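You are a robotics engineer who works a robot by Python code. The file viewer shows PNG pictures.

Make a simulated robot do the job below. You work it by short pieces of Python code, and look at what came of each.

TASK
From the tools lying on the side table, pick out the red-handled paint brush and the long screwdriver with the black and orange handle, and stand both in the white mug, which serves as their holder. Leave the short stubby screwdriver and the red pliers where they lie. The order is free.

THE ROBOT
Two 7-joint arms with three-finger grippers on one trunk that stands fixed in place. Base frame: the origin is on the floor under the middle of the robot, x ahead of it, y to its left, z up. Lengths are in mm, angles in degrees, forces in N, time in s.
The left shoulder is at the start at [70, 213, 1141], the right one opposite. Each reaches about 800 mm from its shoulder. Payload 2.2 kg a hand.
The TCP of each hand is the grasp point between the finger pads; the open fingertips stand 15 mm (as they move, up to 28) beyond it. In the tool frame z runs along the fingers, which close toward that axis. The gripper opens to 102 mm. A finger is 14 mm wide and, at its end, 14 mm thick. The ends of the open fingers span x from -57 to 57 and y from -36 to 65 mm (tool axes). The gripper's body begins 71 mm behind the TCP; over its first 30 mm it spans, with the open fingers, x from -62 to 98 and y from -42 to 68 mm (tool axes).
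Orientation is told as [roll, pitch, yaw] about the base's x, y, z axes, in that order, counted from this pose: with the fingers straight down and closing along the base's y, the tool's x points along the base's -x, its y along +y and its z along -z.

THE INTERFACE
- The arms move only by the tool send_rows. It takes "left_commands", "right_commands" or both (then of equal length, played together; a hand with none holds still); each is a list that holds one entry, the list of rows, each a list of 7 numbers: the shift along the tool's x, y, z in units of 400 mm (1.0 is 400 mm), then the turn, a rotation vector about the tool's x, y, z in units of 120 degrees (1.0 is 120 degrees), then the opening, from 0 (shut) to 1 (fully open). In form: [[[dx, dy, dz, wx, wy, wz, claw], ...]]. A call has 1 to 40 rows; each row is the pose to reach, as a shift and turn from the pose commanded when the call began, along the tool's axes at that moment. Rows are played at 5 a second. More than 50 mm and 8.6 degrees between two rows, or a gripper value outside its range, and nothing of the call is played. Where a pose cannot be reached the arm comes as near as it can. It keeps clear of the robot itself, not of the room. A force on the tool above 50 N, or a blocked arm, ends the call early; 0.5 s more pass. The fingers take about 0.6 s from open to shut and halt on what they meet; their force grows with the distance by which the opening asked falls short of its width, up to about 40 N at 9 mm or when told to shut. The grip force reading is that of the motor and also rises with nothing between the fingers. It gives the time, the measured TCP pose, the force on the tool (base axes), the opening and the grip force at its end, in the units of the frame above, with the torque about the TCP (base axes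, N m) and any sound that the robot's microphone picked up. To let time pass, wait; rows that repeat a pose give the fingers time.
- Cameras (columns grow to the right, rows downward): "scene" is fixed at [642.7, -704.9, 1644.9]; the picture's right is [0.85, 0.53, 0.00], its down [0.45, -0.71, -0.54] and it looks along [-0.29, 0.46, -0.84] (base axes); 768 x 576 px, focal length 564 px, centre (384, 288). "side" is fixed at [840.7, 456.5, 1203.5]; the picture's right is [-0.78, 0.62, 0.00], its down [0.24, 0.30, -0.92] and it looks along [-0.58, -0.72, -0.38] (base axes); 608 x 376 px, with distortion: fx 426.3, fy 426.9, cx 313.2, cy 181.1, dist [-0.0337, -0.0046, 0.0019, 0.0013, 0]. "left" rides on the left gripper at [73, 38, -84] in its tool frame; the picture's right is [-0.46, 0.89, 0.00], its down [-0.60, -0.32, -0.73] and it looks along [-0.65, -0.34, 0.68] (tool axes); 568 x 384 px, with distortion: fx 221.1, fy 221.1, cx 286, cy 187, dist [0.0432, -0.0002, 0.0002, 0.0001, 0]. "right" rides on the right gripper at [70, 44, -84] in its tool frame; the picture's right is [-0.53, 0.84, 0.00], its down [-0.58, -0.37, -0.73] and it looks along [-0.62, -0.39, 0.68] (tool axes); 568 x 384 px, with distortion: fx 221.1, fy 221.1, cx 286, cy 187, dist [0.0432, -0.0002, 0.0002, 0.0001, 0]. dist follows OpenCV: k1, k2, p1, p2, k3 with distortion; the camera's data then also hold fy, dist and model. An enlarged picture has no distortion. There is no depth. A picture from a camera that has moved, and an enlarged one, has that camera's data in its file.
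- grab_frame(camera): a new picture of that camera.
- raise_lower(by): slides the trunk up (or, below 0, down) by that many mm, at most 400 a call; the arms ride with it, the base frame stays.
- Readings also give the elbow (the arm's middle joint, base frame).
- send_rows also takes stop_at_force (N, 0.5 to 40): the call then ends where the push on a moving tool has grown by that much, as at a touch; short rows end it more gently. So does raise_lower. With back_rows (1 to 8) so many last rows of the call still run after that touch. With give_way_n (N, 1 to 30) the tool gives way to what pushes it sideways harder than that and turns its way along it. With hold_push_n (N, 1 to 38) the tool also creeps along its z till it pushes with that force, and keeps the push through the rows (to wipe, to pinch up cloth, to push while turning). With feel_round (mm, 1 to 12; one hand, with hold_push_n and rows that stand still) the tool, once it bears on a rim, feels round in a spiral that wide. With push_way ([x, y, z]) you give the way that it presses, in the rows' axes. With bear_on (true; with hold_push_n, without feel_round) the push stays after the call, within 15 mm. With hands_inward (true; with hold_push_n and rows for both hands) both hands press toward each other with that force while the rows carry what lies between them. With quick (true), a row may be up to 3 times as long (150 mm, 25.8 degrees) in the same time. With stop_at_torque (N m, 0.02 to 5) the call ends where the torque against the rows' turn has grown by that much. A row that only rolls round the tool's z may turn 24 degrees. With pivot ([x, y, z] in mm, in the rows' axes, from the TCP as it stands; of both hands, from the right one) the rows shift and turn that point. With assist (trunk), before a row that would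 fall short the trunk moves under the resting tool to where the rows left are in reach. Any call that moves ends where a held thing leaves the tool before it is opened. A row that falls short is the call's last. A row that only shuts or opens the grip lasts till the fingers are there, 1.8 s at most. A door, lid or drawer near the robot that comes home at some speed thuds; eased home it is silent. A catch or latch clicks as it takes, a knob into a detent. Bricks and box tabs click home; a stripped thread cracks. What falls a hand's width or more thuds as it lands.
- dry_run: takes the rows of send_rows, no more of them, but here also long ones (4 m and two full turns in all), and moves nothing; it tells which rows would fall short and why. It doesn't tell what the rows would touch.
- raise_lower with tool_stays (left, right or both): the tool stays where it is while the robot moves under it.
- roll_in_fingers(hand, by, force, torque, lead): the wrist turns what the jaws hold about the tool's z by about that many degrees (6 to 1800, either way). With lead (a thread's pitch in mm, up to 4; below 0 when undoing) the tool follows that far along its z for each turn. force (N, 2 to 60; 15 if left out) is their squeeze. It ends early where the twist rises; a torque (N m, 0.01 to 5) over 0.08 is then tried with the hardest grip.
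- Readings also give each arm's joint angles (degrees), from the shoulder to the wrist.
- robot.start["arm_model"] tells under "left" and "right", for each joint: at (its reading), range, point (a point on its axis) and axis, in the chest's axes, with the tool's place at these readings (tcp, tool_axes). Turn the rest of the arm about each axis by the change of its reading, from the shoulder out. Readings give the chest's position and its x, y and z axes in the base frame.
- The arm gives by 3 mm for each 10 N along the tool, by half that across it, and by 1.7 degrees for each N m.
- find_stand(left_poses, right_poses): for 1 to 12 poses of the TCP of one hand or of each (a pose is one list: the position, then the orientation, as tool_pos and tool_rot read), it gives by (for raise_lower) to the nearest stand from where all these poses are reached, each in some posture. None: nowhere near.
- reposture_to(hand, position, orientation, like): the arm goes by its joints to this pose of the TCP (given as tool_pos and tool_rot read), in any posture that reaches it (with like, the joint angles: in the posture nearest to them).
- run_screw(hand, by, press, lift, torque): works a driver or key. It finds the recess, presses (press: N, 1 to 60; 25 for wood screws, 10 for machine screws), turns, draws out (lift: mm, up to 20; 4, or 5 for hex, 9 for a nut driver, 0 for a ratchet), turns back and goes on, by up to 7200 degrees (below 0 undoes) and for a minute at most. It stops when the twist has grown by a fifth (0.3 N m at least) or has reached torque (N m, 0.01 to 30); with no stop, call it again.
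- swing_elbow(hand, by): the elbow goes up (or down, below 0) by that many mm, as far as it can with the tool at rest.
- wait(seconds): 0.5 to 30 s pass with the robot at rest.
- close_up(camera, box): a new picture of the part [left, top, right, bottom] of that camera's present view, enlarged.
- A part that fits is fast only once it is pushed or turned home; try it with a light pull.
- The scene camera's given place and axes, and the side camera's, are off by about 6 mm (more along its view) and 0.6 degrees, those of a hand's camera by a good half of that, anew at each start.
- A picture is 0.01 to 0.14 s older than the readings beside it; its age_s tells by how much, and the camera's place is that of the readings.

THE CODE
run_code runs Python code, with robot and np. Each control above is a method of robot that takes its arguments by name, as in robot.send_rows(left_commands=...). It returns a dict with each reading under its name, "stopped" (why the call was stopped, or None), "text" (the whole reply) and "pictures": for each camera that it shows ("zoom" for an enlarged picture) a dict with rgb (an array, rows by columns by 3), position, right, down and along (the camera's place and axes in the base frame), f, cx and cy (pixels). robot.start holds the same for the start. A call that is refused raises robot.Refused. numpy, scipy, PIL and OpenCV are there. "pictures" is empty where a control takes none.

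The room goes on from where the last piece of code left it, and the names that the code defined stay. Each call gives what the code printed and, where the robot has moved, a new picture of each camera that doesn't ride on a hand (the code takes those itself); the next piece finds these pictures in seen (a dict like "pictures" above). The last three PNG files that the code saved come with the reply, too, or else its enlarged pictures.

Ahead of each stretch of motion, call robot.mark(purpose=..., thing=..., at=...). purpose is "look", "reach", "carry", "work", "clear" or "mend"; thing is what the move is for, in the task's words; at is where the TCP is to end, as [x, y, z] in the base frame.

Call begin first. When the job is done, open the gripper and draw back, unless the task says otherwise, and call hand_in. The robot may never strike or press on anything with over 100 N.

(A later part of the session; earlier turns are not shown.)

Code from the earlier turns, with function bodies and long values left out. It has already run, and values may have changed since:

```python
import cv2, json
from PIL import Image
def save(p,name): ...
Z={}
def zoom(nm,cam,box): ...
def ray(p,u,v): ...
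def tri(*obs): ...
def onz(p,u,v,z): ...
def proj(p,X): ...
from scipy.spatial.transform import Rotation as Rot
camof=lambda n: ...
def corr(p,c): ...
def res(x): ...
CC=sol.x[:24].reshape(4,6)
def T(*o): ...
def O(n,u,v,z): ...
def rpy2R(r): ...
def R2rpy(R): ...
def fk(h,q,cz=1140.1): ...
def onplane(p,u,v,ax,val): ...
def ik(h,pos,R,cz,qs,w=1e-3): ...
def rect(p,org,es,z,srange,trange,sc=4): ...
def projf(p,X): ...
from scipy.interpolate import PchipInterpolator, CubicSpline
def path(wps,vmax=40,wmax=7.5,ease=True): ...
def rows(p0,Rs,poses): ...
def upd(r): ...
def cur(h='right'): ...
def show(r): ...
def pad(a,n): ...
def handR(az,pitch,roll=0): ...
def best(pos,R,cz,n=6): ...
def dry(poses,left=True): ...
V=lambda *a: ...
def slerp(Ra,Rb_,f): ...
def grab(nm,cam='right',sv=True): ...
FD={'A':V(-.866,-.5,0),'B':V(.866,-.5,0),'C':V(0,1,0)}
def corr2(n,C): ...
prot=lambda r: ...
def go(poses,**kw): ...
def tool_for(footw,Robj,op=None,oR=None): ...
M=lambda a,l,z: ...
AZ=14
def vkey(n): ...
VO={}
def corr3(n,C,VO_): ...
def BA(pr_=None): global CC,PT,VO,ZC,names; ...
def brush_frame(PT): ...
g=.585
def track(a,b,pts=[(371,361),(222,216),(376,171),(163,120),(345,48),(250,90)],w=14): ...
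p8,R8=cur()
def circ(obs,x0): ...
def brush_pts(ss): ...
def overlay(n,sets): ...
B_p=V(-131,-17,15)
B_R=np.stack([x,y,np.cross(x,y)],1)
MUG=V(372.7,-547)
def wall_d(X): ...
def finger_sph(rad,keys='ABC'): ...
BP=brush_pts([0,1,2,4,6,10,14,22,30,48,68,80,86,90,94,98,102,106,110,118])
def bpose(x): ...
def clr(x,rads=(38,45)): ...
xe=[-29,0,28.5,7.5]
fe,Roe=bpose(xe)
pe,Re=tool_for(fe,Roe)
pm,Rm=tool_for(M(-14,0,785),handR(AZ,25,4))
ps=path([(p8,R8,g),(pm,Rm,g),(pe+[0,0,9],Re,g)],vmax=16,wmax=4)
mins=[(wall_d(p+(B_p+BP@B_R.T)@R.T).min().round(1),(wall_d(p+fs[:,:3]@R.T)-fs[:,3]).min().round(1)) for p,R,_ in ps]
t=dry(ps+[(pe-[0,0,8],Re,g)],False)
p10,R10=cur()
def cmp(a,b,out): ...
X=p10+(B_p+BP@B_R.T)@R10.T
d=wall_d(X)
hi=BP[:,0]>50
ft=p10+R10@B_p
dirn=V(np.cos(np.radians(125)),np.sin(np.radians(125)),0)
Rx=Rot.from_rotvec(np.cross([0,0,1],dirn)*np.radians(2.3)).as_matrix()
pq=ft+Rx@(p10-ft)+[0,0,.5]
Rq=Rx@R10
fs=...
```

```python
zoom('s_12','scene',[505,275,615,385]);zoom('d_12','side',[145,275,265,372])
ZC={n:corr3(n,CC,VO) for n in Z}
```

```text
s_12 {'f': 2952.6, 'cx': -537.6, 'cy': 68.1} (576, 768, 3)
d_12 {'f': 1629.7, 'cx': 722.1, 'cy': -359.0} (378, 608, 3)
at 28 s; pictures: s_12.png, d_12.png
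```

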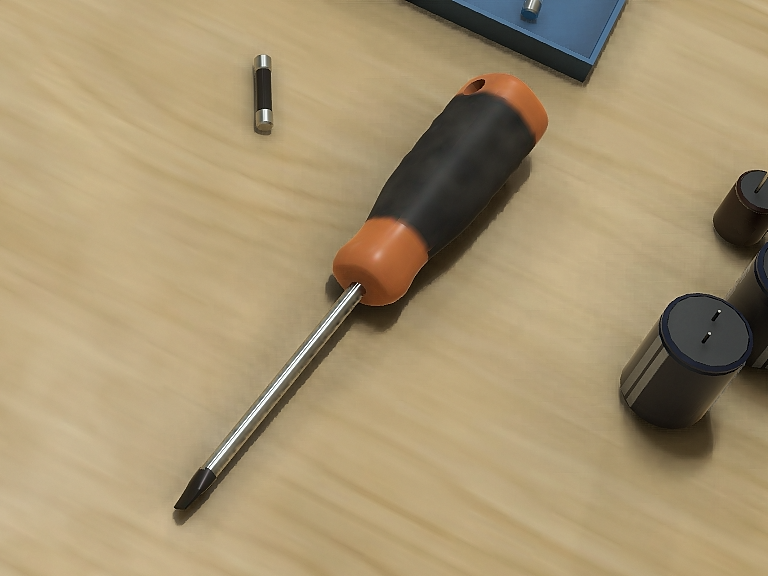

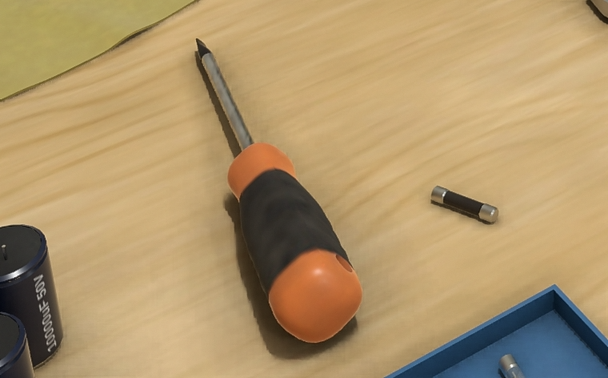

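```python
tip,e=T(('s_12',177,508),('d_12',197,40));print(tip,e)
endc,e=T(('s_12',503,114),('d_12',315,296));print(endc,e)
def plane_n(n,a,b):
    o,d1=ray(ZC[n],*a);_,d2=ray(ZC[n],*b);v=np.cross(d1,d2);return v/np.linalg.norm(v)
ux=np.cross(plane_n('s_12',(177,508),(502,114)),plane_n('d_12',(197,40),(315,296)));ux/=np.linalg.norm(ux);ux*=np.sign(ux[1]);print(ux,(endc-tip)/np.linalg.norm(endc-tip),np.linalg.norm(endc-tip))
SR=PchipInterpolator([0,10,20,107,108,111,116,124,131,145,163,198,208,214,217],[2.5,3.6,3,3,7,11.5,13,12,12,14.3,16,16.3,14.5,10,1])
def sd_pts(ss):
    th=np.linspace(0,2*np.pi,24,endpoint=False);return np.array([[s,SR(s)*np.cos(t),SR(s)*np.sin(t)] for s in ss for t in th])
def sdframe(ux,phi):
    z=V(0,0,-1);z-=ux*(ux@z);z/=np.linalg.norm(z);y=np.cross(z,ux);a=np.radians(phi)
    z2=z*np.cos(a)+y*np.sin(a);return np.stack([ux,np.cross(z2,ux),z2],1)
Xs=tip+sd_pts([0,20,60,107,111,116,131,145,163,198,208,214,217])@sdframe(ux,0).T
for n in('s_12','d_12'):overlay(n,[(Xs,(0,255,0))])
S_R=Rot.from_euler('z',2.6,degrees=True).as_matrix();S_c=V(0,7,17.0);S_p=S_c-170*S_R[:,0]
p11,R11=cur()
for phi in (6,8,10,12):
    G3,RG3=tool_for(tip,sdframe(ux,phi),S_p,S_R);print(phi,G3.round(1),R2rpy(RG3).round(1),{k:(G3+RG3@(FD[k]*30+[0,0,prot(30)-.6])).round(1) for k in FD})
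    for d_ in(100,140,180):
        dz=V(0,0,d_)
        ps=path([(p11,R11,.69),(p11-45*R11[:,2]+[0,0,12],R11,.69),(V(375,-470,945),slerp(R11,RG3,.15),.72),(G3-60*RG3[:,2]+dz,RG3,.76)])
        print('  ',d_,len(ps),ik('right',G3,RG3,1140-d_,V(71,-5,-62,29,-125,87,-60))[0].round(0),dry(ps+[(G3+dz,RG3,.76)],False)[:150])
```

```text
[ 623.8 -214.6  726.7] [0.9, 0.9]
[658.2 -14.  739.8] [0.5, 0.5]
[0.18339072 0.96871809 0.1671918 ] [0.16866934 0.98357763 0.06423164] 203.9493319430098
6 [645.8 -51.3 771. ] [  6.4   9.3 -98.1] {'A': array([631.1, -70.4, 739. ]), 'B': array([638.3, -19.7, 747.4]), 'C': array([678.8, -52.2, 748.2])}
   100 19 [  73.    2.  -56.   39. -123.   85.  -52.] right hand would fall short: row 16, 17, 18, 19, 20 (row 16: joint 1, 2 at its end (1 is at the shoulder); short by 24.0 mm and 3.0 degrees; another p
   140 19 [  76.    3.  -55.   41. -122.   90.  -50.] right hand would fall short: row 12, 13, 14, 15, 16, 17, 18, 19, 20 (row 12: joint 2, 5 at its end (1 is at the shoulder); short by 21.0 mm and 3.0 de
   180 19 [  80.    2.  -54.   41. -121.   94.  -50.] right hand would fall short: row 12, 13, 14, 15, 16, 17, 18, 19, 20 (row 12: joint 2, 5 at its end (1 is at the shoulder); short by 38.0 mm and 5.0 de
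8 [645.3 -51.1 770.7] [  8.4   9.3 -98.1] {'A': array([631.5, -70.4, 738.3]), 'B': array([638.7, -19.6, 746.7]), 'C': array([679. , -52.3, 749. ])}
   100 19 [  72.    4.  -56.   44. -125.   85.  -49.] right hand would fall short: row 16, 17, 18, 19, 20 (row 16: joint 1, 2 at its end (1 is at the shoulder); short by 21.0 mm and 3.0 degrees; another p
   140 19 [  75.    4.  -55.   46. -123.   90.  -48.] right hand would fall short: row 12, 13, 14, 15, 16, 17, 18, 19, 20 (row 12: joint 2 at its end (1 is at the shoulder); short by 26.0 mm and 4.0 degre
   180 19 [  79.    4.  -54.   46. -122.   93.  -47.] right hand would fall short: row 12, 13, 14, 15, 16, 17, 18, 19, 20 (row 12: joint 2, 5 at its end (1 is at the shoulder); short by 36.0 mm and 5.0 de
10 [644.8 -50.9 770.4] [ 10.4   9.2 -98.1] {'A': array([632. , -70.4, 737.7]), 'B': array([639.2, -19.6, 745.9]), 'C': array([679.2, -52.5, 749.8])}
   100 19 [  70.    5.  -57.   49. -126.   85.  -46.] right hand would fall short: row 16, 17, 18, 19, 20 (row 16: joint 1, 2 at its end (1 is at the shoulder); short by 18.0 mm and 2.0 degrees; another p
   140 19 [  74.    6.  -55.   51. -125.   89.  -45.] right hand would fall short: row 16, 17, 18, 19, 20 (row 16: joint 1, 2 at its end (1 is at the shoulder); short by 10.0 mm and 1.0 degrees; another p
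   180 19 [  78.    5.  -54.   51. -124.   93.  -45.] right hand would fall short: row 12, 13, 14, 15, 16, 17, 18, 19, 20 (row 12: joint 2, 5 at its end (1 is at the shoulder); short by 30.0 mm and 4.0 de
12 [644.3 -50.8 770. ] [ 12.4   9.1 -98.1] {'A': array([632.4, -70.4, 737. ]), 'B': array([639.7, -19.6, 745.2]), 'C': array([679.4, -52.7, 750.7])}
   100 19 [  69.    7.  -57.   53. -128.   84.  -44.] right hand would fall short: row 16, 17, 18, 19, 20 (row 16: joint 1, 2 at its end (1 is at the shoulder); short by 16.0 mm and 2.0 degrees; another p
   140 19 [  72.    7.  -55.   54. -127.   89.  -43.] right hand would fall short: row 16, 17, 18, 19, 20 (row 16: joint 1, 2 at its end (1 is at the shoulder); short by 7.0 mm and 1.0 degrees; another po
   180 19 [  76.    7.  -54.   55. -125.   93.  -43.] right hand would fall short: row 12, 13, 14, 15, 16, 17, 18, 19, 20 (row 12: joint 2 at its end (1 is at the shoulder); short by 36.0 mm and 5.0 degre
at 28 s; pictures: scene, side, o_s_12.png, o_d_12.png
```

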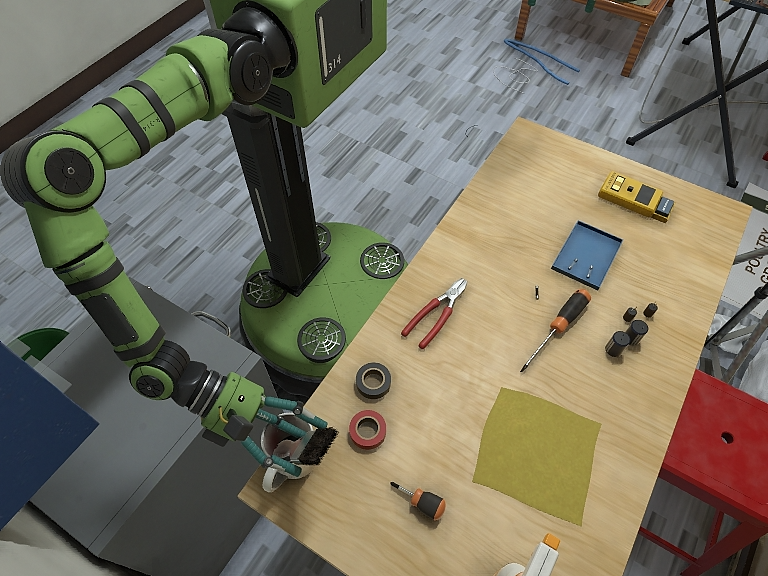

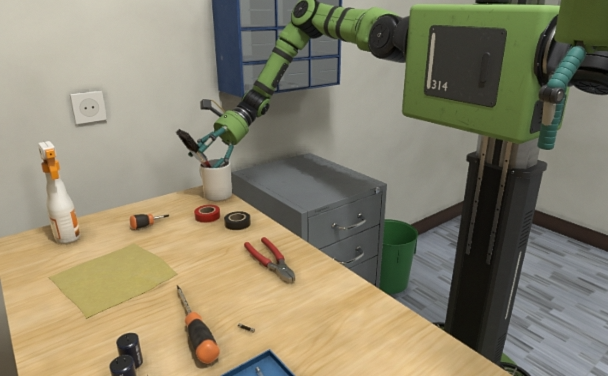

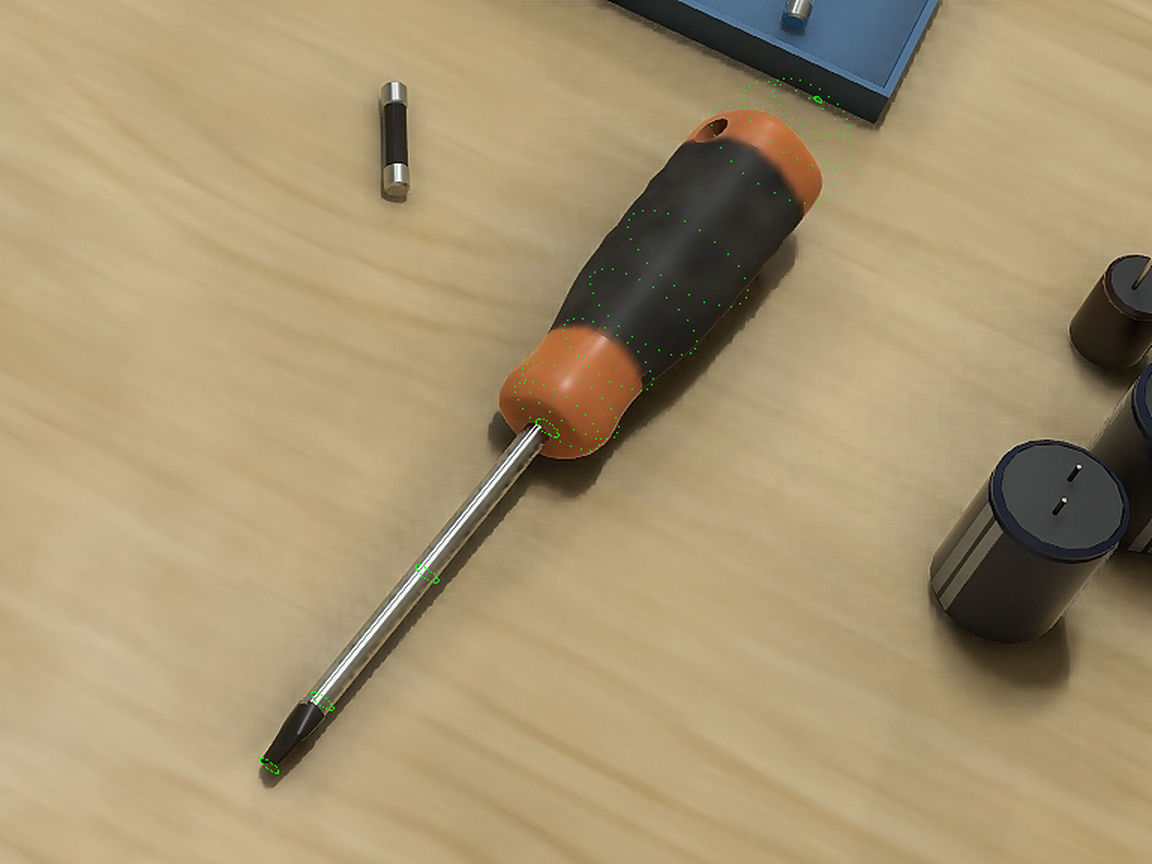

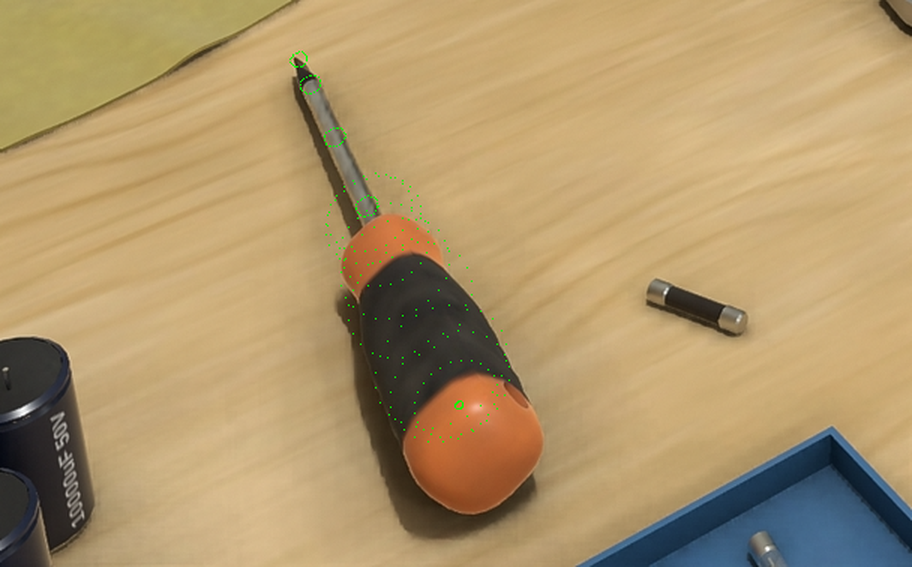

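```python
tip=V(624.2,-213.8,725);endc=V(658,-14,738.5);ux=(endc-tip)/np.linalg.norm(endc-tip)
G3,RG3=tool_for(tip,sdframe(ux,9),S_p,S_R);print(G3.round(1),R2rpy(RG3).round(1),{k:(G3+RG3@(FD[k]*30+[0,0,prot(30)-.6])).round(1) for k in FD})
for cz in(1080,1060,1040,1020):print(cz,ik('right',G3,RG3,cz,V(71,-5,-62,29,-125,87,-60)))
back=[(p11,R11,.69),(p11-45*R11[:,2]+[0,0,10],R11,.69)]
for d_ in(90,110):
  dz=V(0,0,d_)
  for nm,via in [('a',[(V(350,-480,910),slerp(R11,RG3,.2),.72),(V(470,-280,880),slerp(R11,RG3,.7),.76)]),
                 ('b',[(V(335,-480,905),slerp(R11,RG3,.2),.72),(V(420,-300,850),slerp(R11,RG3,.7),.76)]),
                 ('c',[(V(335,-480,905),slerp(R11,RG3,.1),.72),(V(500,-250,880),slerp(R11,RG3,.45),.76)])]:
    ps=path(back+via+[(G3-50*RG3[:,2]+dz,RG3,.76)])
    print(d_,nm,len(ps),dry(ps+[(G3+dz,RG3,.76)],False)[:150])
```

```text
[642.8 -46.3 751.9] [  9.2   3.4 -97. ] {'A': array([629.4, -69.1, 721.7]), 'B': array([635.7, -17.6, 724.8]), 'C': array([676.6, -49.2, 730.4])}
1080 (array([  69.8836347 ,   -2.39050215,  -61.29992712,   32.71717531,
       -128.14529743,   78.47234892,  -51.7374949 ]), np.float64(1.1848039268009914e-05))
1060 (array([  70.91641249,   -1.0391359 ,  -60.73764804,   36.40799702,
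       -127.94408619,   81.57454893,  -50.32367168]), np.float64(1.6704691013452843e-05))
1040 (array([ 7.21884583e+01, -1.17301328e-01, -6.01472069e+01,  3.90725775e+01,
       -1.27568141e+02,  8.43549943e+01, -4.93202942e+01]), np.float64(1.9298884783992244e-05))
1020 (array([  73.64458818,    0.49454608,  -59.54653735,   40.97750892,
       -127.07878949,   86.89626069,  -48.60625826]), np.float64(2.074866399163958e-05))
90 a 19 every row is in reach
90 b 20 every row is in reach
90 c 19 right hand would fall short: row 15, 16, 17, 18, 19, 20 (row 15: joint 1, 2, 7 at its end (1 is at the shoulder); short by 20.0 mm and 4.0 degrees; an
110 a 19 every row is in reach
110 b 20 every row is in reach
110 c 19 right hand would fall short: row 15, 16, 17, 18, 19, 20 (row 15: joint 2, 7 at its end (1 is at the shoulder); short by 26.0 mm and 5.0 degrees; anoth
at 28 s; pictures: scene, side
```

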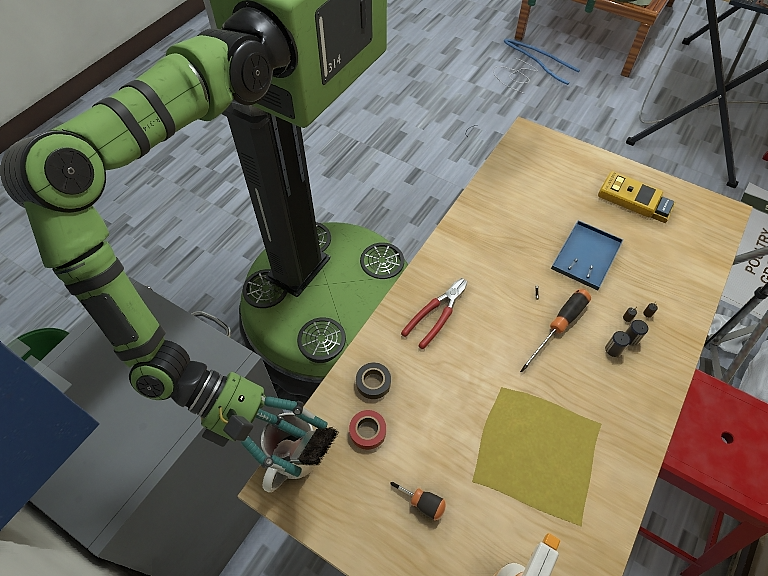

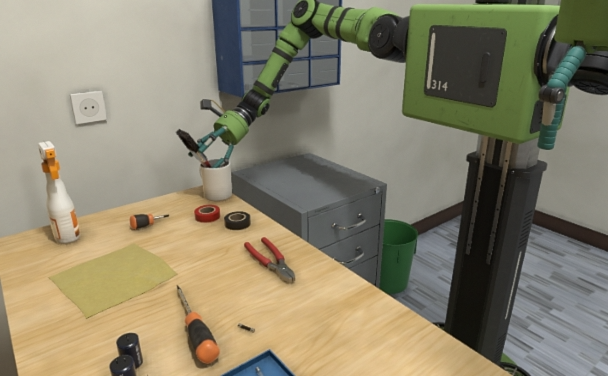

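```python
from scipy.spatial import cKDTree
BPall=brush_pts(np.arange(0,226,3))
Xbr=M(-30,-2,725)+BPall@handR(AZ,33,2).T;kd=cKDTree(Xbr)
pb=p11-48*R11[:,2]+[0,0,12]
ps1=path([(p11,R11,.69),(pb,R11,.69)],vmax=16)
ps2=path([(pb,R11,.69),(V(340,-485,905),slerp(R11,RG3,.18),.72),(V(470,-280,880),slerp(R11,RG3,.7),.76),(G3-50*RG3[:,2]+[0,0,100],RG3,.76)])
fs=finger_sph(43)
print(np.array([((kd.query(p+fs[:,:3]@R.T)[0]-fs[:,3]).min().round(0),(wall_d(p+fs[:,:3]@R.T)-fs[:,3]).min().round(0)) for p,R,_ in ps1+ps2[:8]]).T)
t=dry(ps1+ps2+[(G3+[0,0,100],RG3,.76)],False);print(t)
if t.startswith('every'):
    robot.mark(purpose='clear',thing='red-handled paint brush',at=[float(x) for x in pb])
    r=go(ps1)
    zoom('s_13','scene',[225,385,385,505])
    if r['stopped'] is None and dry(ps2+[(G3+[0,0,100],RG3,.76)],False).startswith('every'):
        robot.mark(purpose='reach',thing='long screwdriver with the black and orange handle',at=[float(x) for x in G3])
        r=go(ps2)
        if r['stopped'] is None and np.linalg.norm(cur()[0]-ps2[-1][0])<6:
            r=upd(robot.raise_lower(by=-100));show(r)
    grab('r14');zoom('s_14','scene',[225,385,385,505]);zoom('d_14','side',[160,110,270,210])
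```

```text
[[  2.  10.  22.  34.  43.  47.  54.  54.  56.  60.  74.  89. 110. 140.]
 [  2.   6.  15.  19.  20.  22.  25.  40.  62.  80.  97. 117. 135. 158.]]
right hand would fall short: row 20, 21, 22, 23, 24, 25 (row 20: joint 1, 2 at its end (1 is at the shoulder); short by 35.0 mm and 3.0 degrees; another posture of the arm reaches the last pose; with assist the robot looks for a place from which the rows are in reach)
at 28 s; pictures: scene, side
```

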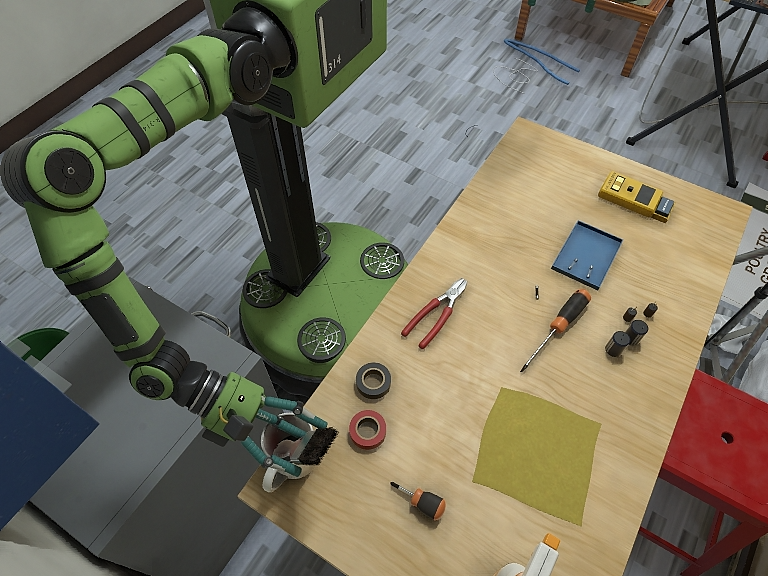

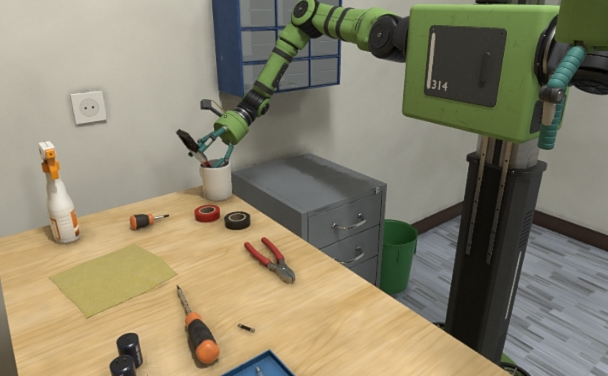

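```python
robot.mark(purpose='clear',thing='red-handled paint brush',at=[float(x) for x in pb])
r=go(ps1)
grab('r13');zoom('s_13','scene',[225,385,385,505]);zoom('d_13','side',[160,110,270,210])
pb,Rb1=cur()
Hs=G3-50*RG3[:,2]+[0,0,100]
def mk(v1,f1,v2,f2): return path([(pb,Rb1,.69),(v1,slerp(Rb1,RG3,f1),.72),(v2,slerp(Rb1,RG3,f2),.76),(Hs,RG3,.76)])
for v1,f1 in[(V(350,-470,890),.1),(V(350,-470,890),.25)]:
  for v2 in (V(420,-300,840),V(470,-280,850),V(520,-300,850),V(470,-280,880)):
    print(f1,v2,[dry(mk(v1,f1,v2,f2)+[(G3+[0,0,100],RG3,.76)],False)[:5] for f2 in(.4,.55,.7,.85)])
```

```text
{'stopped': None, 'time_s': 30.0, 'right_tool_pos': [352.7, -557.6, 884.4], 'right_tool_rot': [8.4, 60.8, -157.3], 'right_wrist_force': [-0.8, -0.2, 0.4], 'right_ft_torque': [0.0, -0.02, 0.01], 'right_grip_width': 68.4, 'right_grip_force': 0.0, 'right_joint angles': [10.7, 111.6, -76.8, 96.7, -118.7, -44.3, 23.5], 'right_elbow': [61.4, -503.3, 1229.3], "right joints allow a turn about the tool's z of": [150.0, -220.0], 'chest position': [1.4, -0.4, 1140.5]}
s_13 {'f': 2706.5, 'cx': 763.2, 'cy': -465.6} (576, 768, 3)
d_13 {'f': 1601.8, 'cx': 675.0, 'cy': 269.1} (378, 608, 3)
0.1 [ 420. -300.  840.] ['right', 'right', 'every', 'every']
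0.1 [ 470. -280.  850.] ['right', 'right', 'every', 'right']
0.1 [ 520. -300.  850.] ['right', 'every', 'every', 'right']
0.1 [ 470. -280.  880.] ['right', 'right', 'every', 'right']
0.25 [ 420. -300.  840.] ['every', 'every', 'every', 'every']
0.25 [ 470. -280.  850.] ['every', 'every', 'every', 'every']
0.25 [ 520. -300.  850.] ['every', 'right', 'right', 'right']
0.25 [ 470. -280.  880.] ['every', 'every', 'every', 'right']
at 30 s; pictures: scene, side, r13.png, s_13.png, d_13.png
```

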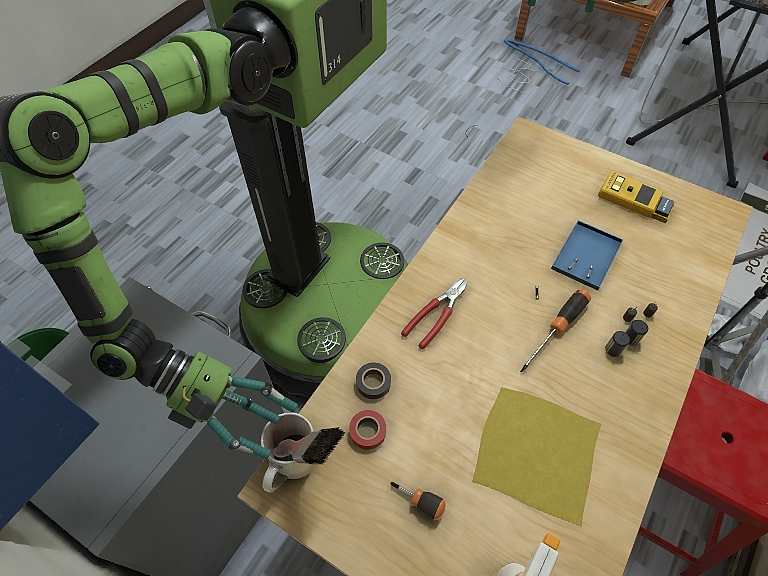

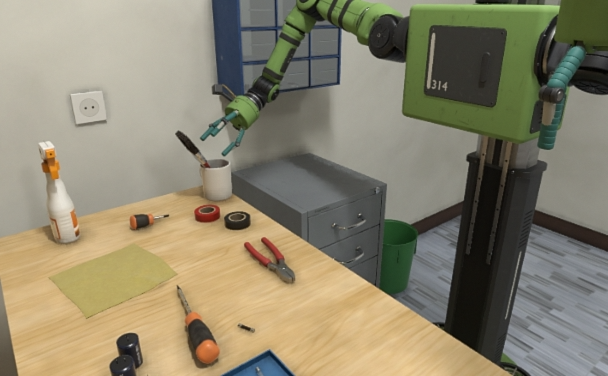

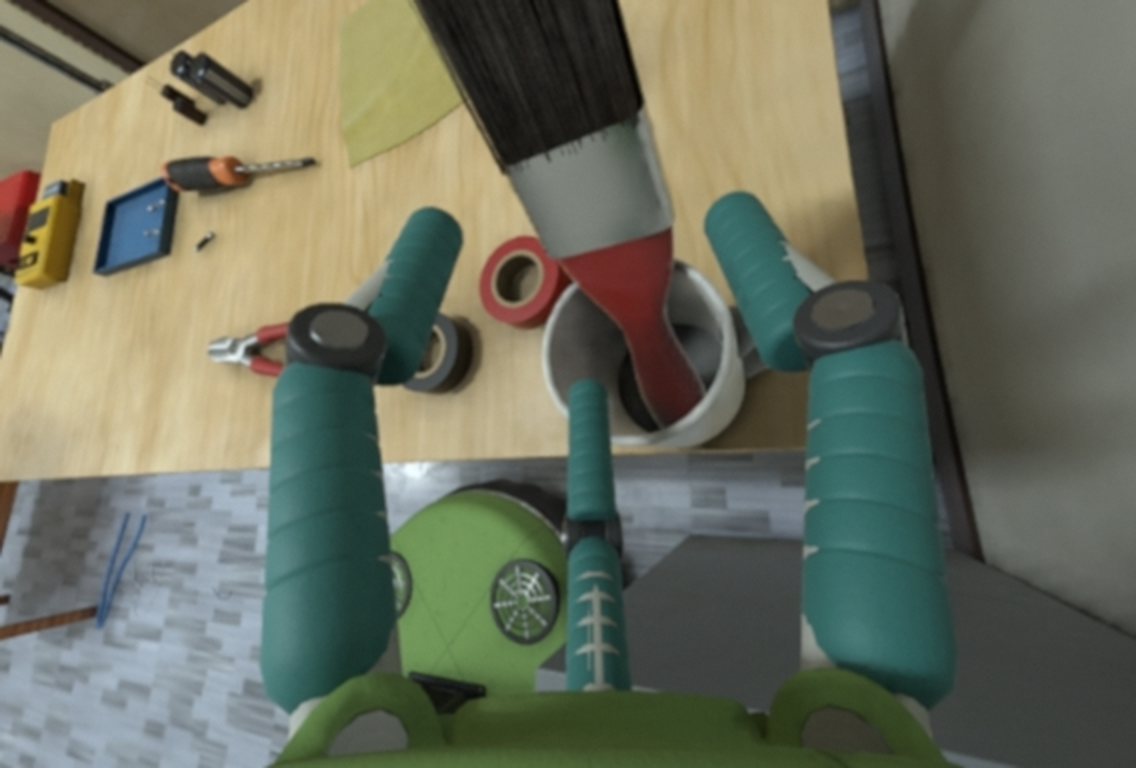

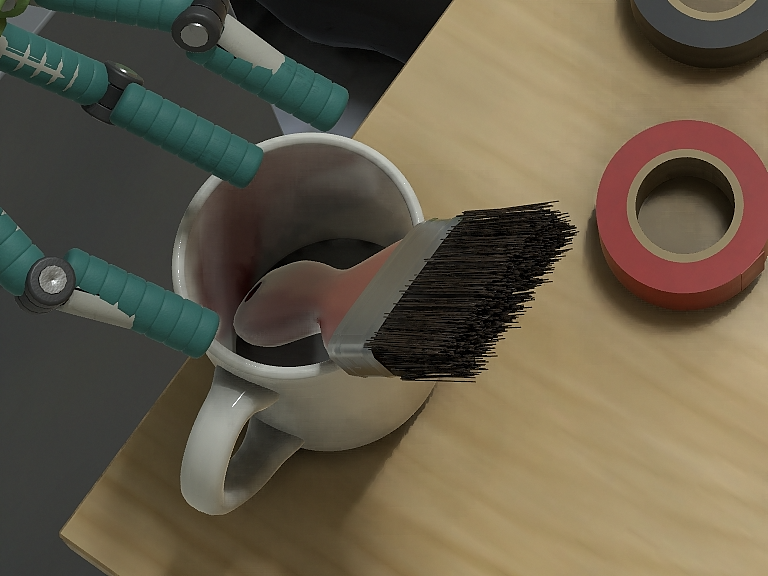

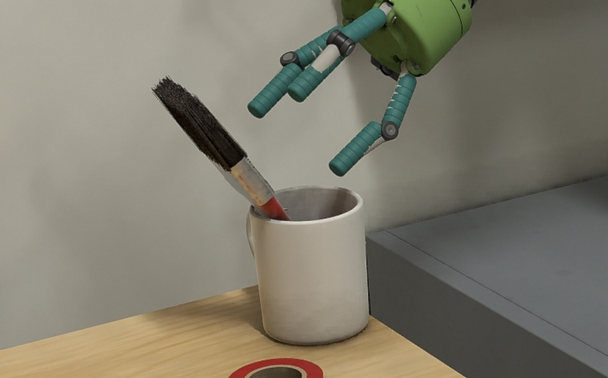

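```python
ZC={n:corr3(n,CC,VO) for n in Z}
Fc=[T(('r13',279,129.5),('s_13',420,224)),T(('r13',335,114.5),('s_13',329,345)),T(('r13',252,85),('s_13',461,218)),T(('r13',319,59),('s_13',366,345))]
print(Fc)
Fc=np.array([f[0] for f in Fc]);print(np.linalg.norm(Fc[0]-Fc[1]),np.linalg.norm(Fc[0]-Fc[2]))
ps2=mk(V(350,-470,890),.25,V(440,-290,845),.68)
print(np.array([((kd.query(p+fs[:,:3]@R.T)[0]-fs[:,3]).min().round(0),(wall_d(p+fs[:,:3]@R.T)-fs[:,3]).min().round(0)) for p,R,_ in ps2[:8]]).T)
t=dry(ps2+[(G3+[0,0,100],RG3,.76)],False);print(t)
if t.startswith('every'):
    robot.mark(purpose='reach',thing='long screwdriver with the black and orange handle',at=[float(x) for x in G3])
    r=go(ps2)
    if r['stopped'] is None and np.linalg.norm(cur()[0]-ps2[-1][0])<6:
        r=upd(robot.raise_lower(by=-100));show(r)
    grab('r14');zoom('s_14','scene',[225,385,385,505]);zoom('d_14','side',[130,240,290,372])
```

```text
[(array([ 405.4, -524.9,  835.2]), [1.2, 1.2]), (array([ 405. , -570.4,  839.3]), [1.3, 1.3]), (array([ 423.9, -523.1,  869.1]), [0.4, 0.4]), (array([ 423.5, -569.7,  871.9]), [0.6, 0.6])]
45.68610291981577 38.66135020922056
[[ 50.  43.  39.  48.  69.  87. 114. 148.]
 [ 22.  27.  43.  66.  85. 108. 127. 152.]]
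every row is in reach
{'stopped': None, 'time_s': 35.1, 'right_tool_pos': [634.3, -46.9, 897.3], 'right_tool_rot': [9.3, 3.2, -96.9], 'right_wrist_force': [-0.4, 0.6, 0.3], 'right_ft_torque': [0.01, -0.05, 0.03], 'right_grip_width': 74.2, 'right_grip_force': 0.1, 'right_joint angles': [74.3, 3.4, -59.4, 48.8, -126.1, 91.5, -45.2], 'right_elbow': [364.9, -205.5, 1072.1], "right joints allow a turn about the tool's z of": [230.0, -130.0], 'chest position': [1.6, -0.5, 1140.3]}
{'stopped': None, 'time_s': 37.2, 'right_tool_pos': [632.2, -46.1, 800.4], 'right_tool_rot': [9.4, 3.3, -96.9], 'right_wrist_force': [0.5, 0.0, -0.5], 'right_ft_torque': [0.01, 0.0, -0.03], 'right_grip_width': 74.2, 'right_grip_force': 0.1, 'right_joint angles': [73.9, 3.3, -58.3, 49.1, -127.0, 91.9, -45.3], 'right_elbow': [365.7, -207.5, 974.0], 'chest position': [0.3, -0.2, 1040.1]}
s_14 {'f': 2706.5, 'cx': 763.2, 'cy': -465.6} (576, 768, 3)
d_14 {'f': 1200.6, 'cx': 598.3, 'cy': -165.8} (378, 608, 3)
at 37 s; pictures: scene, side, r14.png, s_14.png, d_14.png
```

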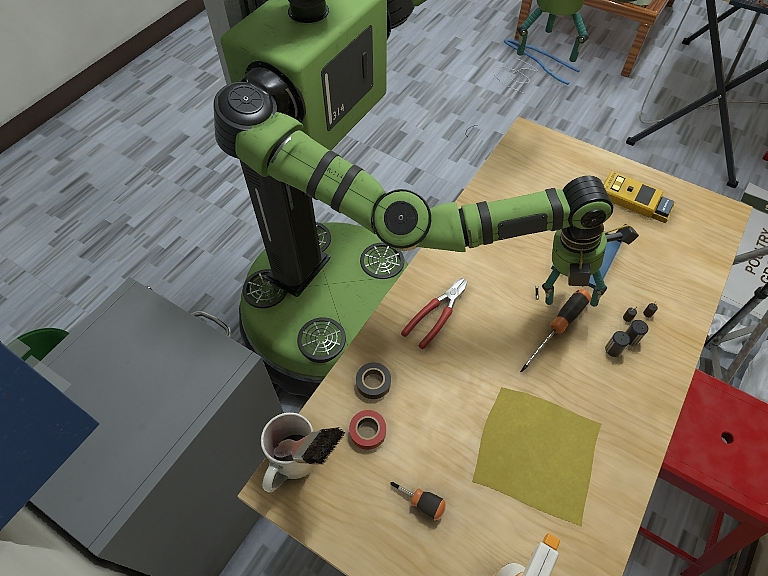

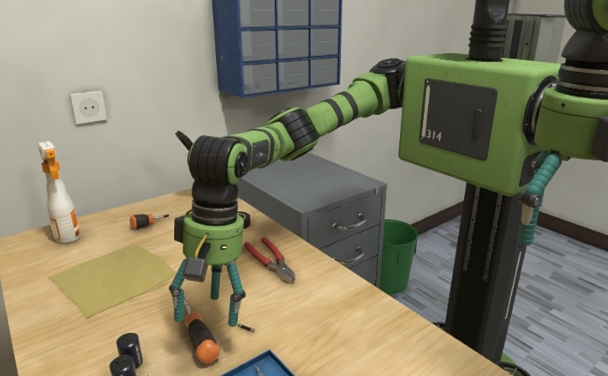

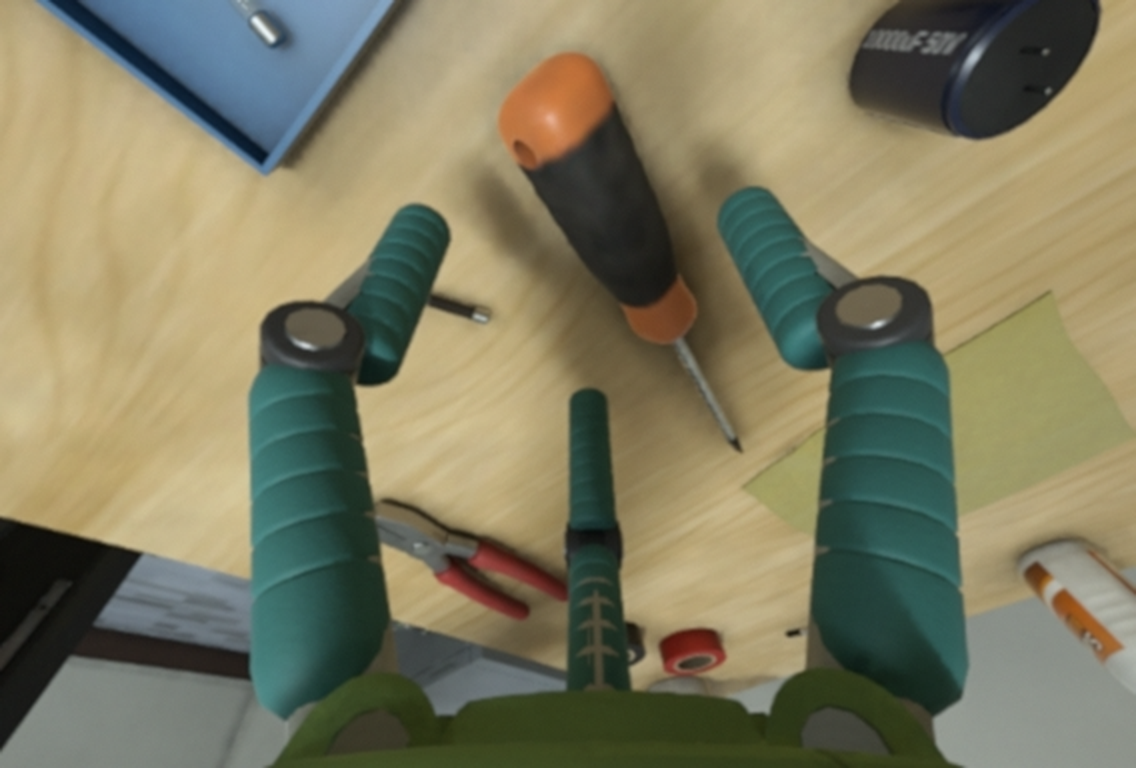

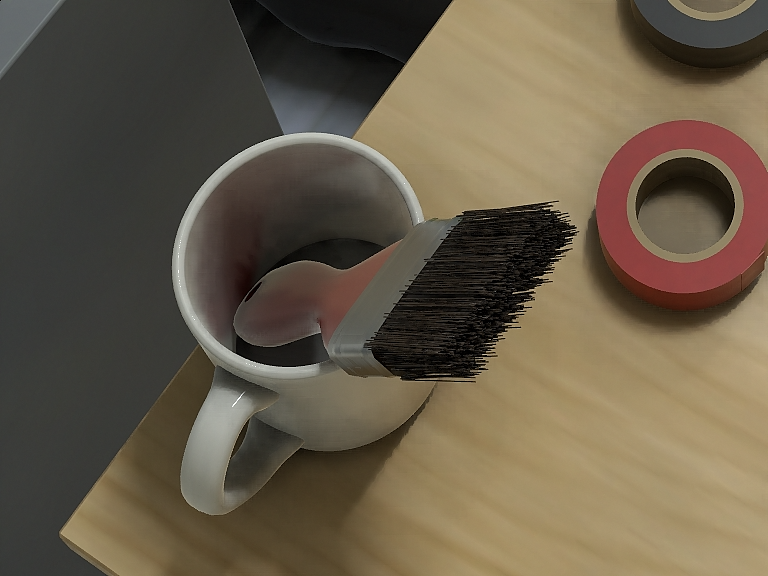

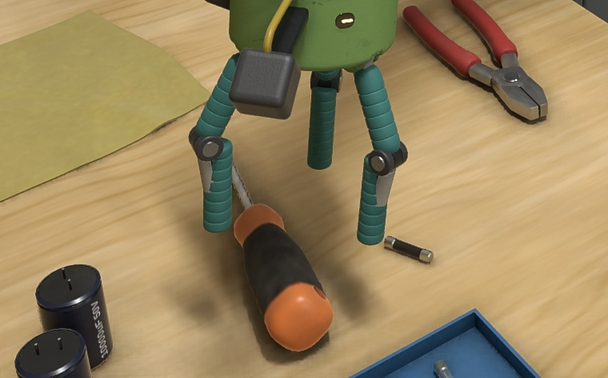

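```python
p14,R14=cur()
zoom('r_14','right',[200,10,420,240]);zoom('s_15','scene',[505,255,635,385])
ZC={n:corr3(n,CC,VO) for n in Z}
Xs=tip+sd_pts([0,20,60,107,111,116,131,145,163,180,198,208,214,217])@sdframe(ux,0).T
th=np.linspace(0,2*np.pi,24)
Xf=np.array([p14+R14@(FD[k]*44.3+[7*np.cos(t),7*np.sin(t),prot(44.3)-.6]) for k in FD for t in th])
for n in('r_14','s_15'):overlay(n,[(Xs,(0,255,0)),(Xf,(255,0,255))])
# brush pose in the mug
bx=Fc[2]+Fc[3]-Fc[0]-Fc[1];bx/=np.linalg.norm(bx);by=Fc[1]+Fc[3]-Fc[0]-Fc[2];by/=np.linalg.norm(by)
cen=Fc.mean(0)+6.5*np.cross(bx,by)
hl=O('s_14',253,292,741);print(hl,cen)
hc=hl+7*np.cross(bx,by);bx=(cen-hc)/np.linalg.norm(cen-hc);by-=bx*(bx@by);by/=np.linalg.norm(by);RBm=np.stack([bx,by,np.cross(bx,by)],1);fBm=cen-147*bx
print(fBm-np.r_[MUG,0],bx,np.degrees(np.arccos(bx[2])),np.degrees(np.arctan2(bx[1],bx[0])))
ring=np.array([np.r_[MUG+rr*V(np.cos(t),np.sin(t)),z] for rr,z in[(39.6,812),(35.4,812),(34.4,726)] for t in np.linspace(0,6.28,90)])
overlay('s_14',[(fBm+brush_pts([0,2,6,14,30,48,68,86,108,128,166,225])@RBm.T,(0,255,0)),(ring,(255,0,255))])
```

```text
r_14 {'f': 375.8, 'cx': 244.5, 'cy': 293.0} (383, 568, 3)
s_15 {'f': 2498.3, 'cx': -440.1, 'cy': 146.2} (576, 768, 3)
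[ 343.5 -551.4  741. ] [ 420.12681057 -547.31013914  850.72719333]
[-30.29408293  -5.15650875 726.04770258] [0.52871356 0.0329685  0.8481598 ] 31.98792023646072 3.5681199054753394
at 37 s; pictures: o_r_14.png, o_s_15.png, o_s_14.png
```

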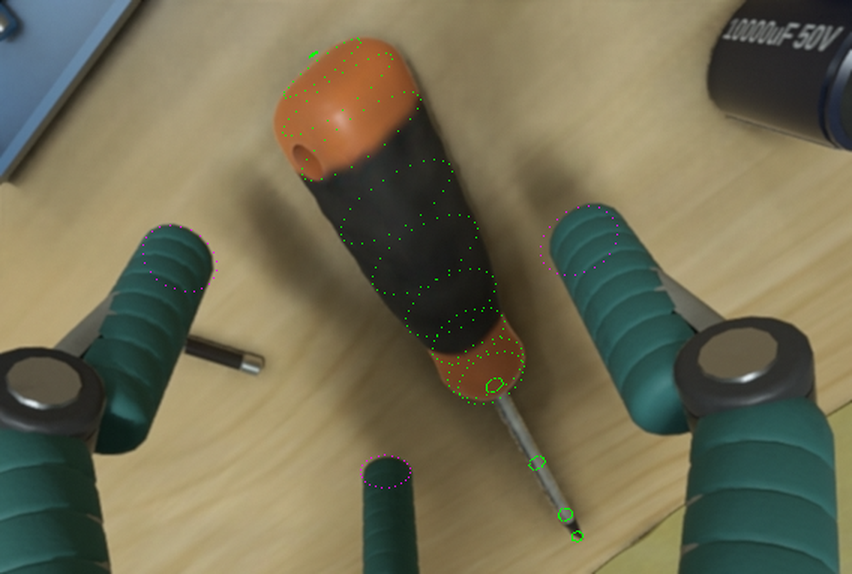

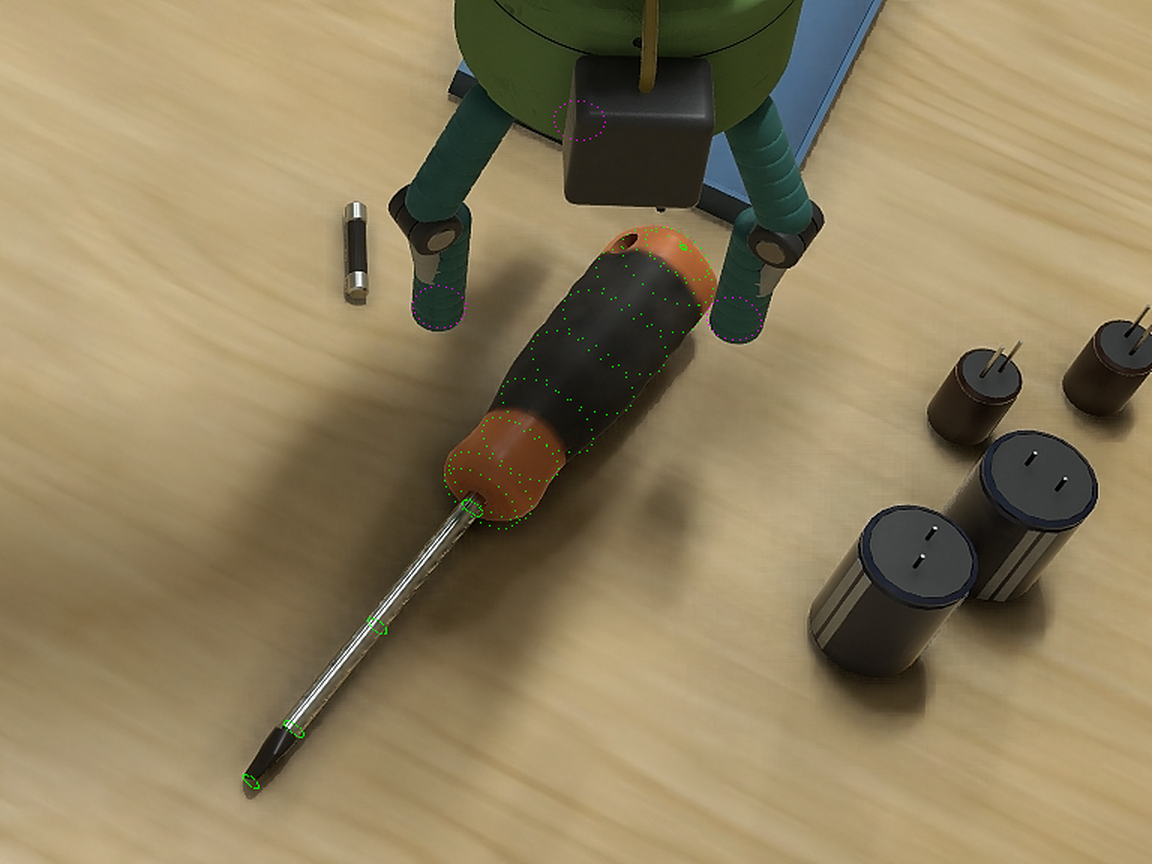

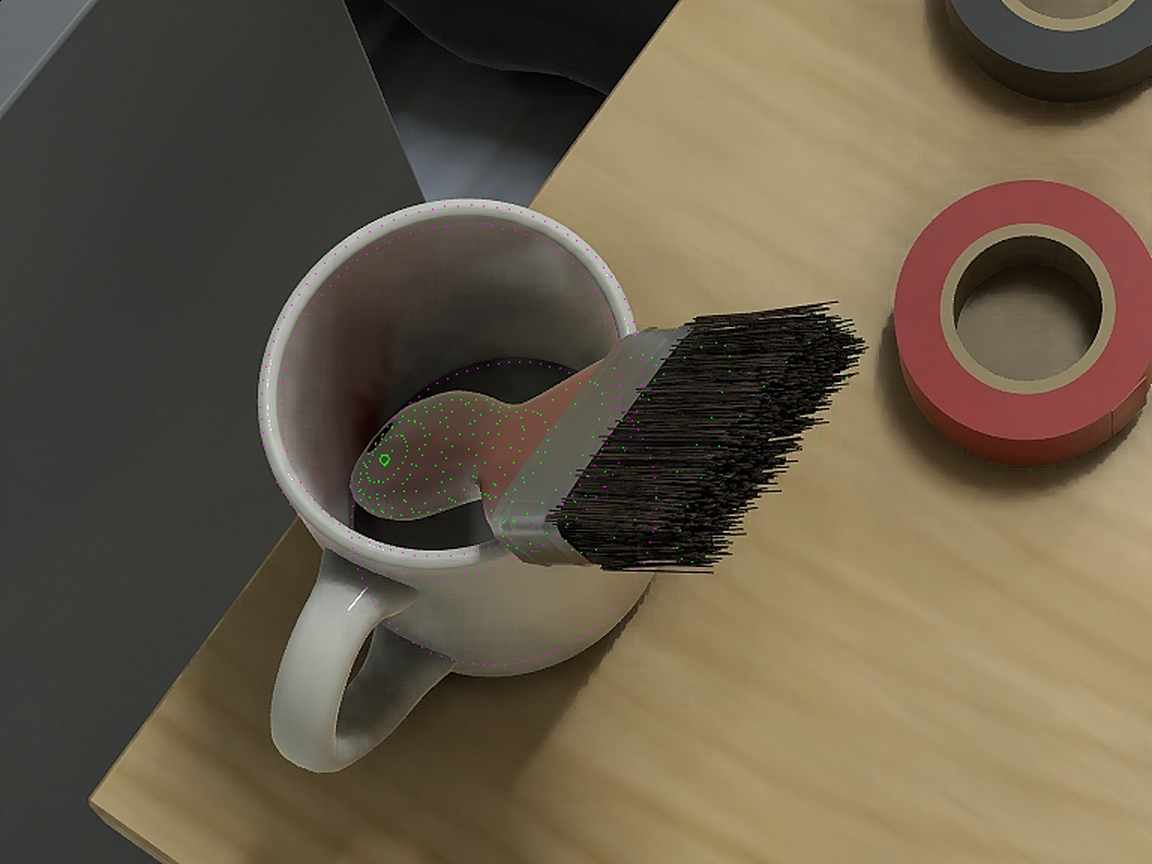

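```python
MUG=V(372.1,-546.0);FLOOR=725.5
Xbr=fBm+brush_pts(np.arange(0,226,2))@RBm.T;kd=cKDTree(Xbr)
SS=np.r_[np.arange(0,108,3),np.arange(120,205,3)];SRad=np.maximum(SR(SS),3)
def udir(az,le): a,b=np.radians([az,le]);return V(np.cos(a)*np.sin(b),np.sin(a)*np.sin(b),np.cos(b))
def sclr(f,u):
    X=f+SS[:,None]*u;rr=np.linalg.norm(X[:,:2]-MUG,axis=1);d=wall_d(X)
    d=np.where((X[:,2]<812)&(rr>37),-d-4.2,d)-SRad
    return d[SS<50].min(),d[SS>=50].min(),(kd.query(X)[0]-SRad).min()
REST={}
for az in range(45,331,15):
    out=[]
    for sgn in(1,-1):
        b=None
        for dphi in range(0,130,3):
            f=np.r_[MUG+29.5*udir(az+180+sgn*dphi,90)[:2],FLOOR+1]
            le=40
            while le>0 and sclr(f,udir(az,le))[1]<1: le-=1
            if le>0 and sclr(f,udir(az,le))[2]>2: b=(f,le);break
        if b: REST[az,sgn]=b;out.append((sgn,(b[0][:2]-MUG).round(0).tolist(),b[1]))
    print(az,out)
```

```text
45 [(-1, [-28.0, 11.0], 18)]
60 [(-1, [-28.0, 11.0], 10)]
75 [(-1, [-27.0, 12.0], 4)]
90 [(1, [16.0, -25.0], 30), (-1, [-27.0, 12.0], 2)]
105 [(1, [21.0, -21.0], 31), (-1, [-27.0, 12.0], 1)]
120 [(1, [25.0, -16.0], 32)]
135 [(1, [28.0, -9.0], 32)]
150 [(1, [29.0, -2.0], 32), (-1, [-5.0, -29.0], 16)]
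165 [(1, [28.0, 8.0], 31), (-1, [9.0, -28.0], 22)]
180 [(1, [26.0, 15.0], 31), (-1, [17.0, -24.0], 23)]
195 [(1, [20.0, 22.0], 30), (-1, [25.0, -16.0], 26)]
210 [(1, [13.0, 26.0], 30), (-1, [28.0, -9.0], 26)]
225 [(1, [5.0, 29.0], 29), (-1, [30.0, 0.0], 27)]
240 [(1, [-6.0, 29.0], 28), (-1, [28.0, 8.0], 27)]
255 [(1, [-16.0, 25.0], 26), (-1, [26.0, 15.0], 27)]
270 []
285 []
300 [(1, [-16.0, -25.0], 2)]
315 [(1, [-16.0, -25.0], 4)]
330 [(1, [-17.0, -24.0], 9)]
at 37 s; pictures: none, as the robot has not moved
```

```python
def sdR(az,le,h):
    u=udir(az,le);z=udir(h,90);z[2]=-(z[:2]@u[:2])/u[2];z/=np.linalg.norm(z);return np.stack([u,np.cross(z,u),z],1)
Mx=lambda x,y,z:np.r_[MUG+[x,y],z]
gs=.42
def carry(p,R,h):
    ph,Rh=tool_for(Mx(-12,14,835),sdR(135,22,h),S_p,S_R);pe,Re=tool_for(Mx(27,-10,726),sdR(130,31,h),S_p,S_R)
    pc=path([(p,R,gs),(p+[-12,-8,60],slerp(R,Rh,.02),gs),(V(520,-220,930),slerp(R,Rh,.45),gs),(ph+[40,70,10],slerp(R,Rh,.88),gs),(ph,Rh,gs)],vmax=30,wmax=6)
    return pc,path([(ph,Rh,gs),(pe,Re,gs),(pe-50*Re[:,2],Re,gs)])
for h in(15,25,35,45):
    pc,pi=carry(G3,RG3,h);print(h,len(pc),(pc[-1][0]-213*pc[-1][1][:,2]).round(0),(pi[-1][0]-213*pi[-1][1][:,2]).round(0),dry([(G3,RG3,gs)]+pc+pi,False)[:160])
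ps=path([(p14,R14,.76),(G3+[0,0,.3],RG3,.76)],vmax=18)+[(G3+[0,0,.3],RG3,.56),(G3+[0,0,.3],RG3,gs)]
r=go(ps)
zoom('r_16','right',[190,50,410,270]);zoom('d_16','side',[140,270,270,376]);zoom('s_16','scene',[505,265,635,385])
```

```text
15 24 [  96. -539.  945.] [  80. -553.  799.] every row is in reach
25 24 [ 106. -577.  958.] [  90. -600.  825.] every row is in reach
35 24 [ 124. -613.  974.] [ 111. -644.  853.] every row is in reach
45 24 [ 148. -645.  990.] [ 141. -683.  883.] every row is in reach
{'stopped': None, 'time_s': 39.5, 'right_tool_pos': [643.4, -48.6, 751.7], 'right_tool_rot': [9.0, 2.9, -97.0], 'right_wrist_force': [-2.5, -2.6, 4.1], 'right_mean force': [-1.68, -1.56, 3.44], 'right_ft_torque': [-0.13, 0.08, -0.03], 'right_grip_width': 43.4, 'right_grip_force': 12.7, 'right_joint angles': [72.5, -0.9, -60.3, 37.2, -127.9, 84.0, -50.1], 'right_elbow': [363.1, -184.5, 962.2], "right joints allow a turn about the tool's z of": [230.0, -120.0], 'chest position': [-0.3, -0.6, 1041.4]}
r_16 {'f': 389.5, 'cx': 260.0, 'cy': 237.5} (383, 568, 3)
d_16 {'f': 1489.8, 'cx': 686.5, 'cy': -310.5} (378, 608, 3)
s_16 {'f': 2706.5, 'cx': -508.8, 'cy': 110.4} (576, 768, 3)
at 40 s; pictures: scene, side, r_16.png, d_16.png, s_16.png
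```

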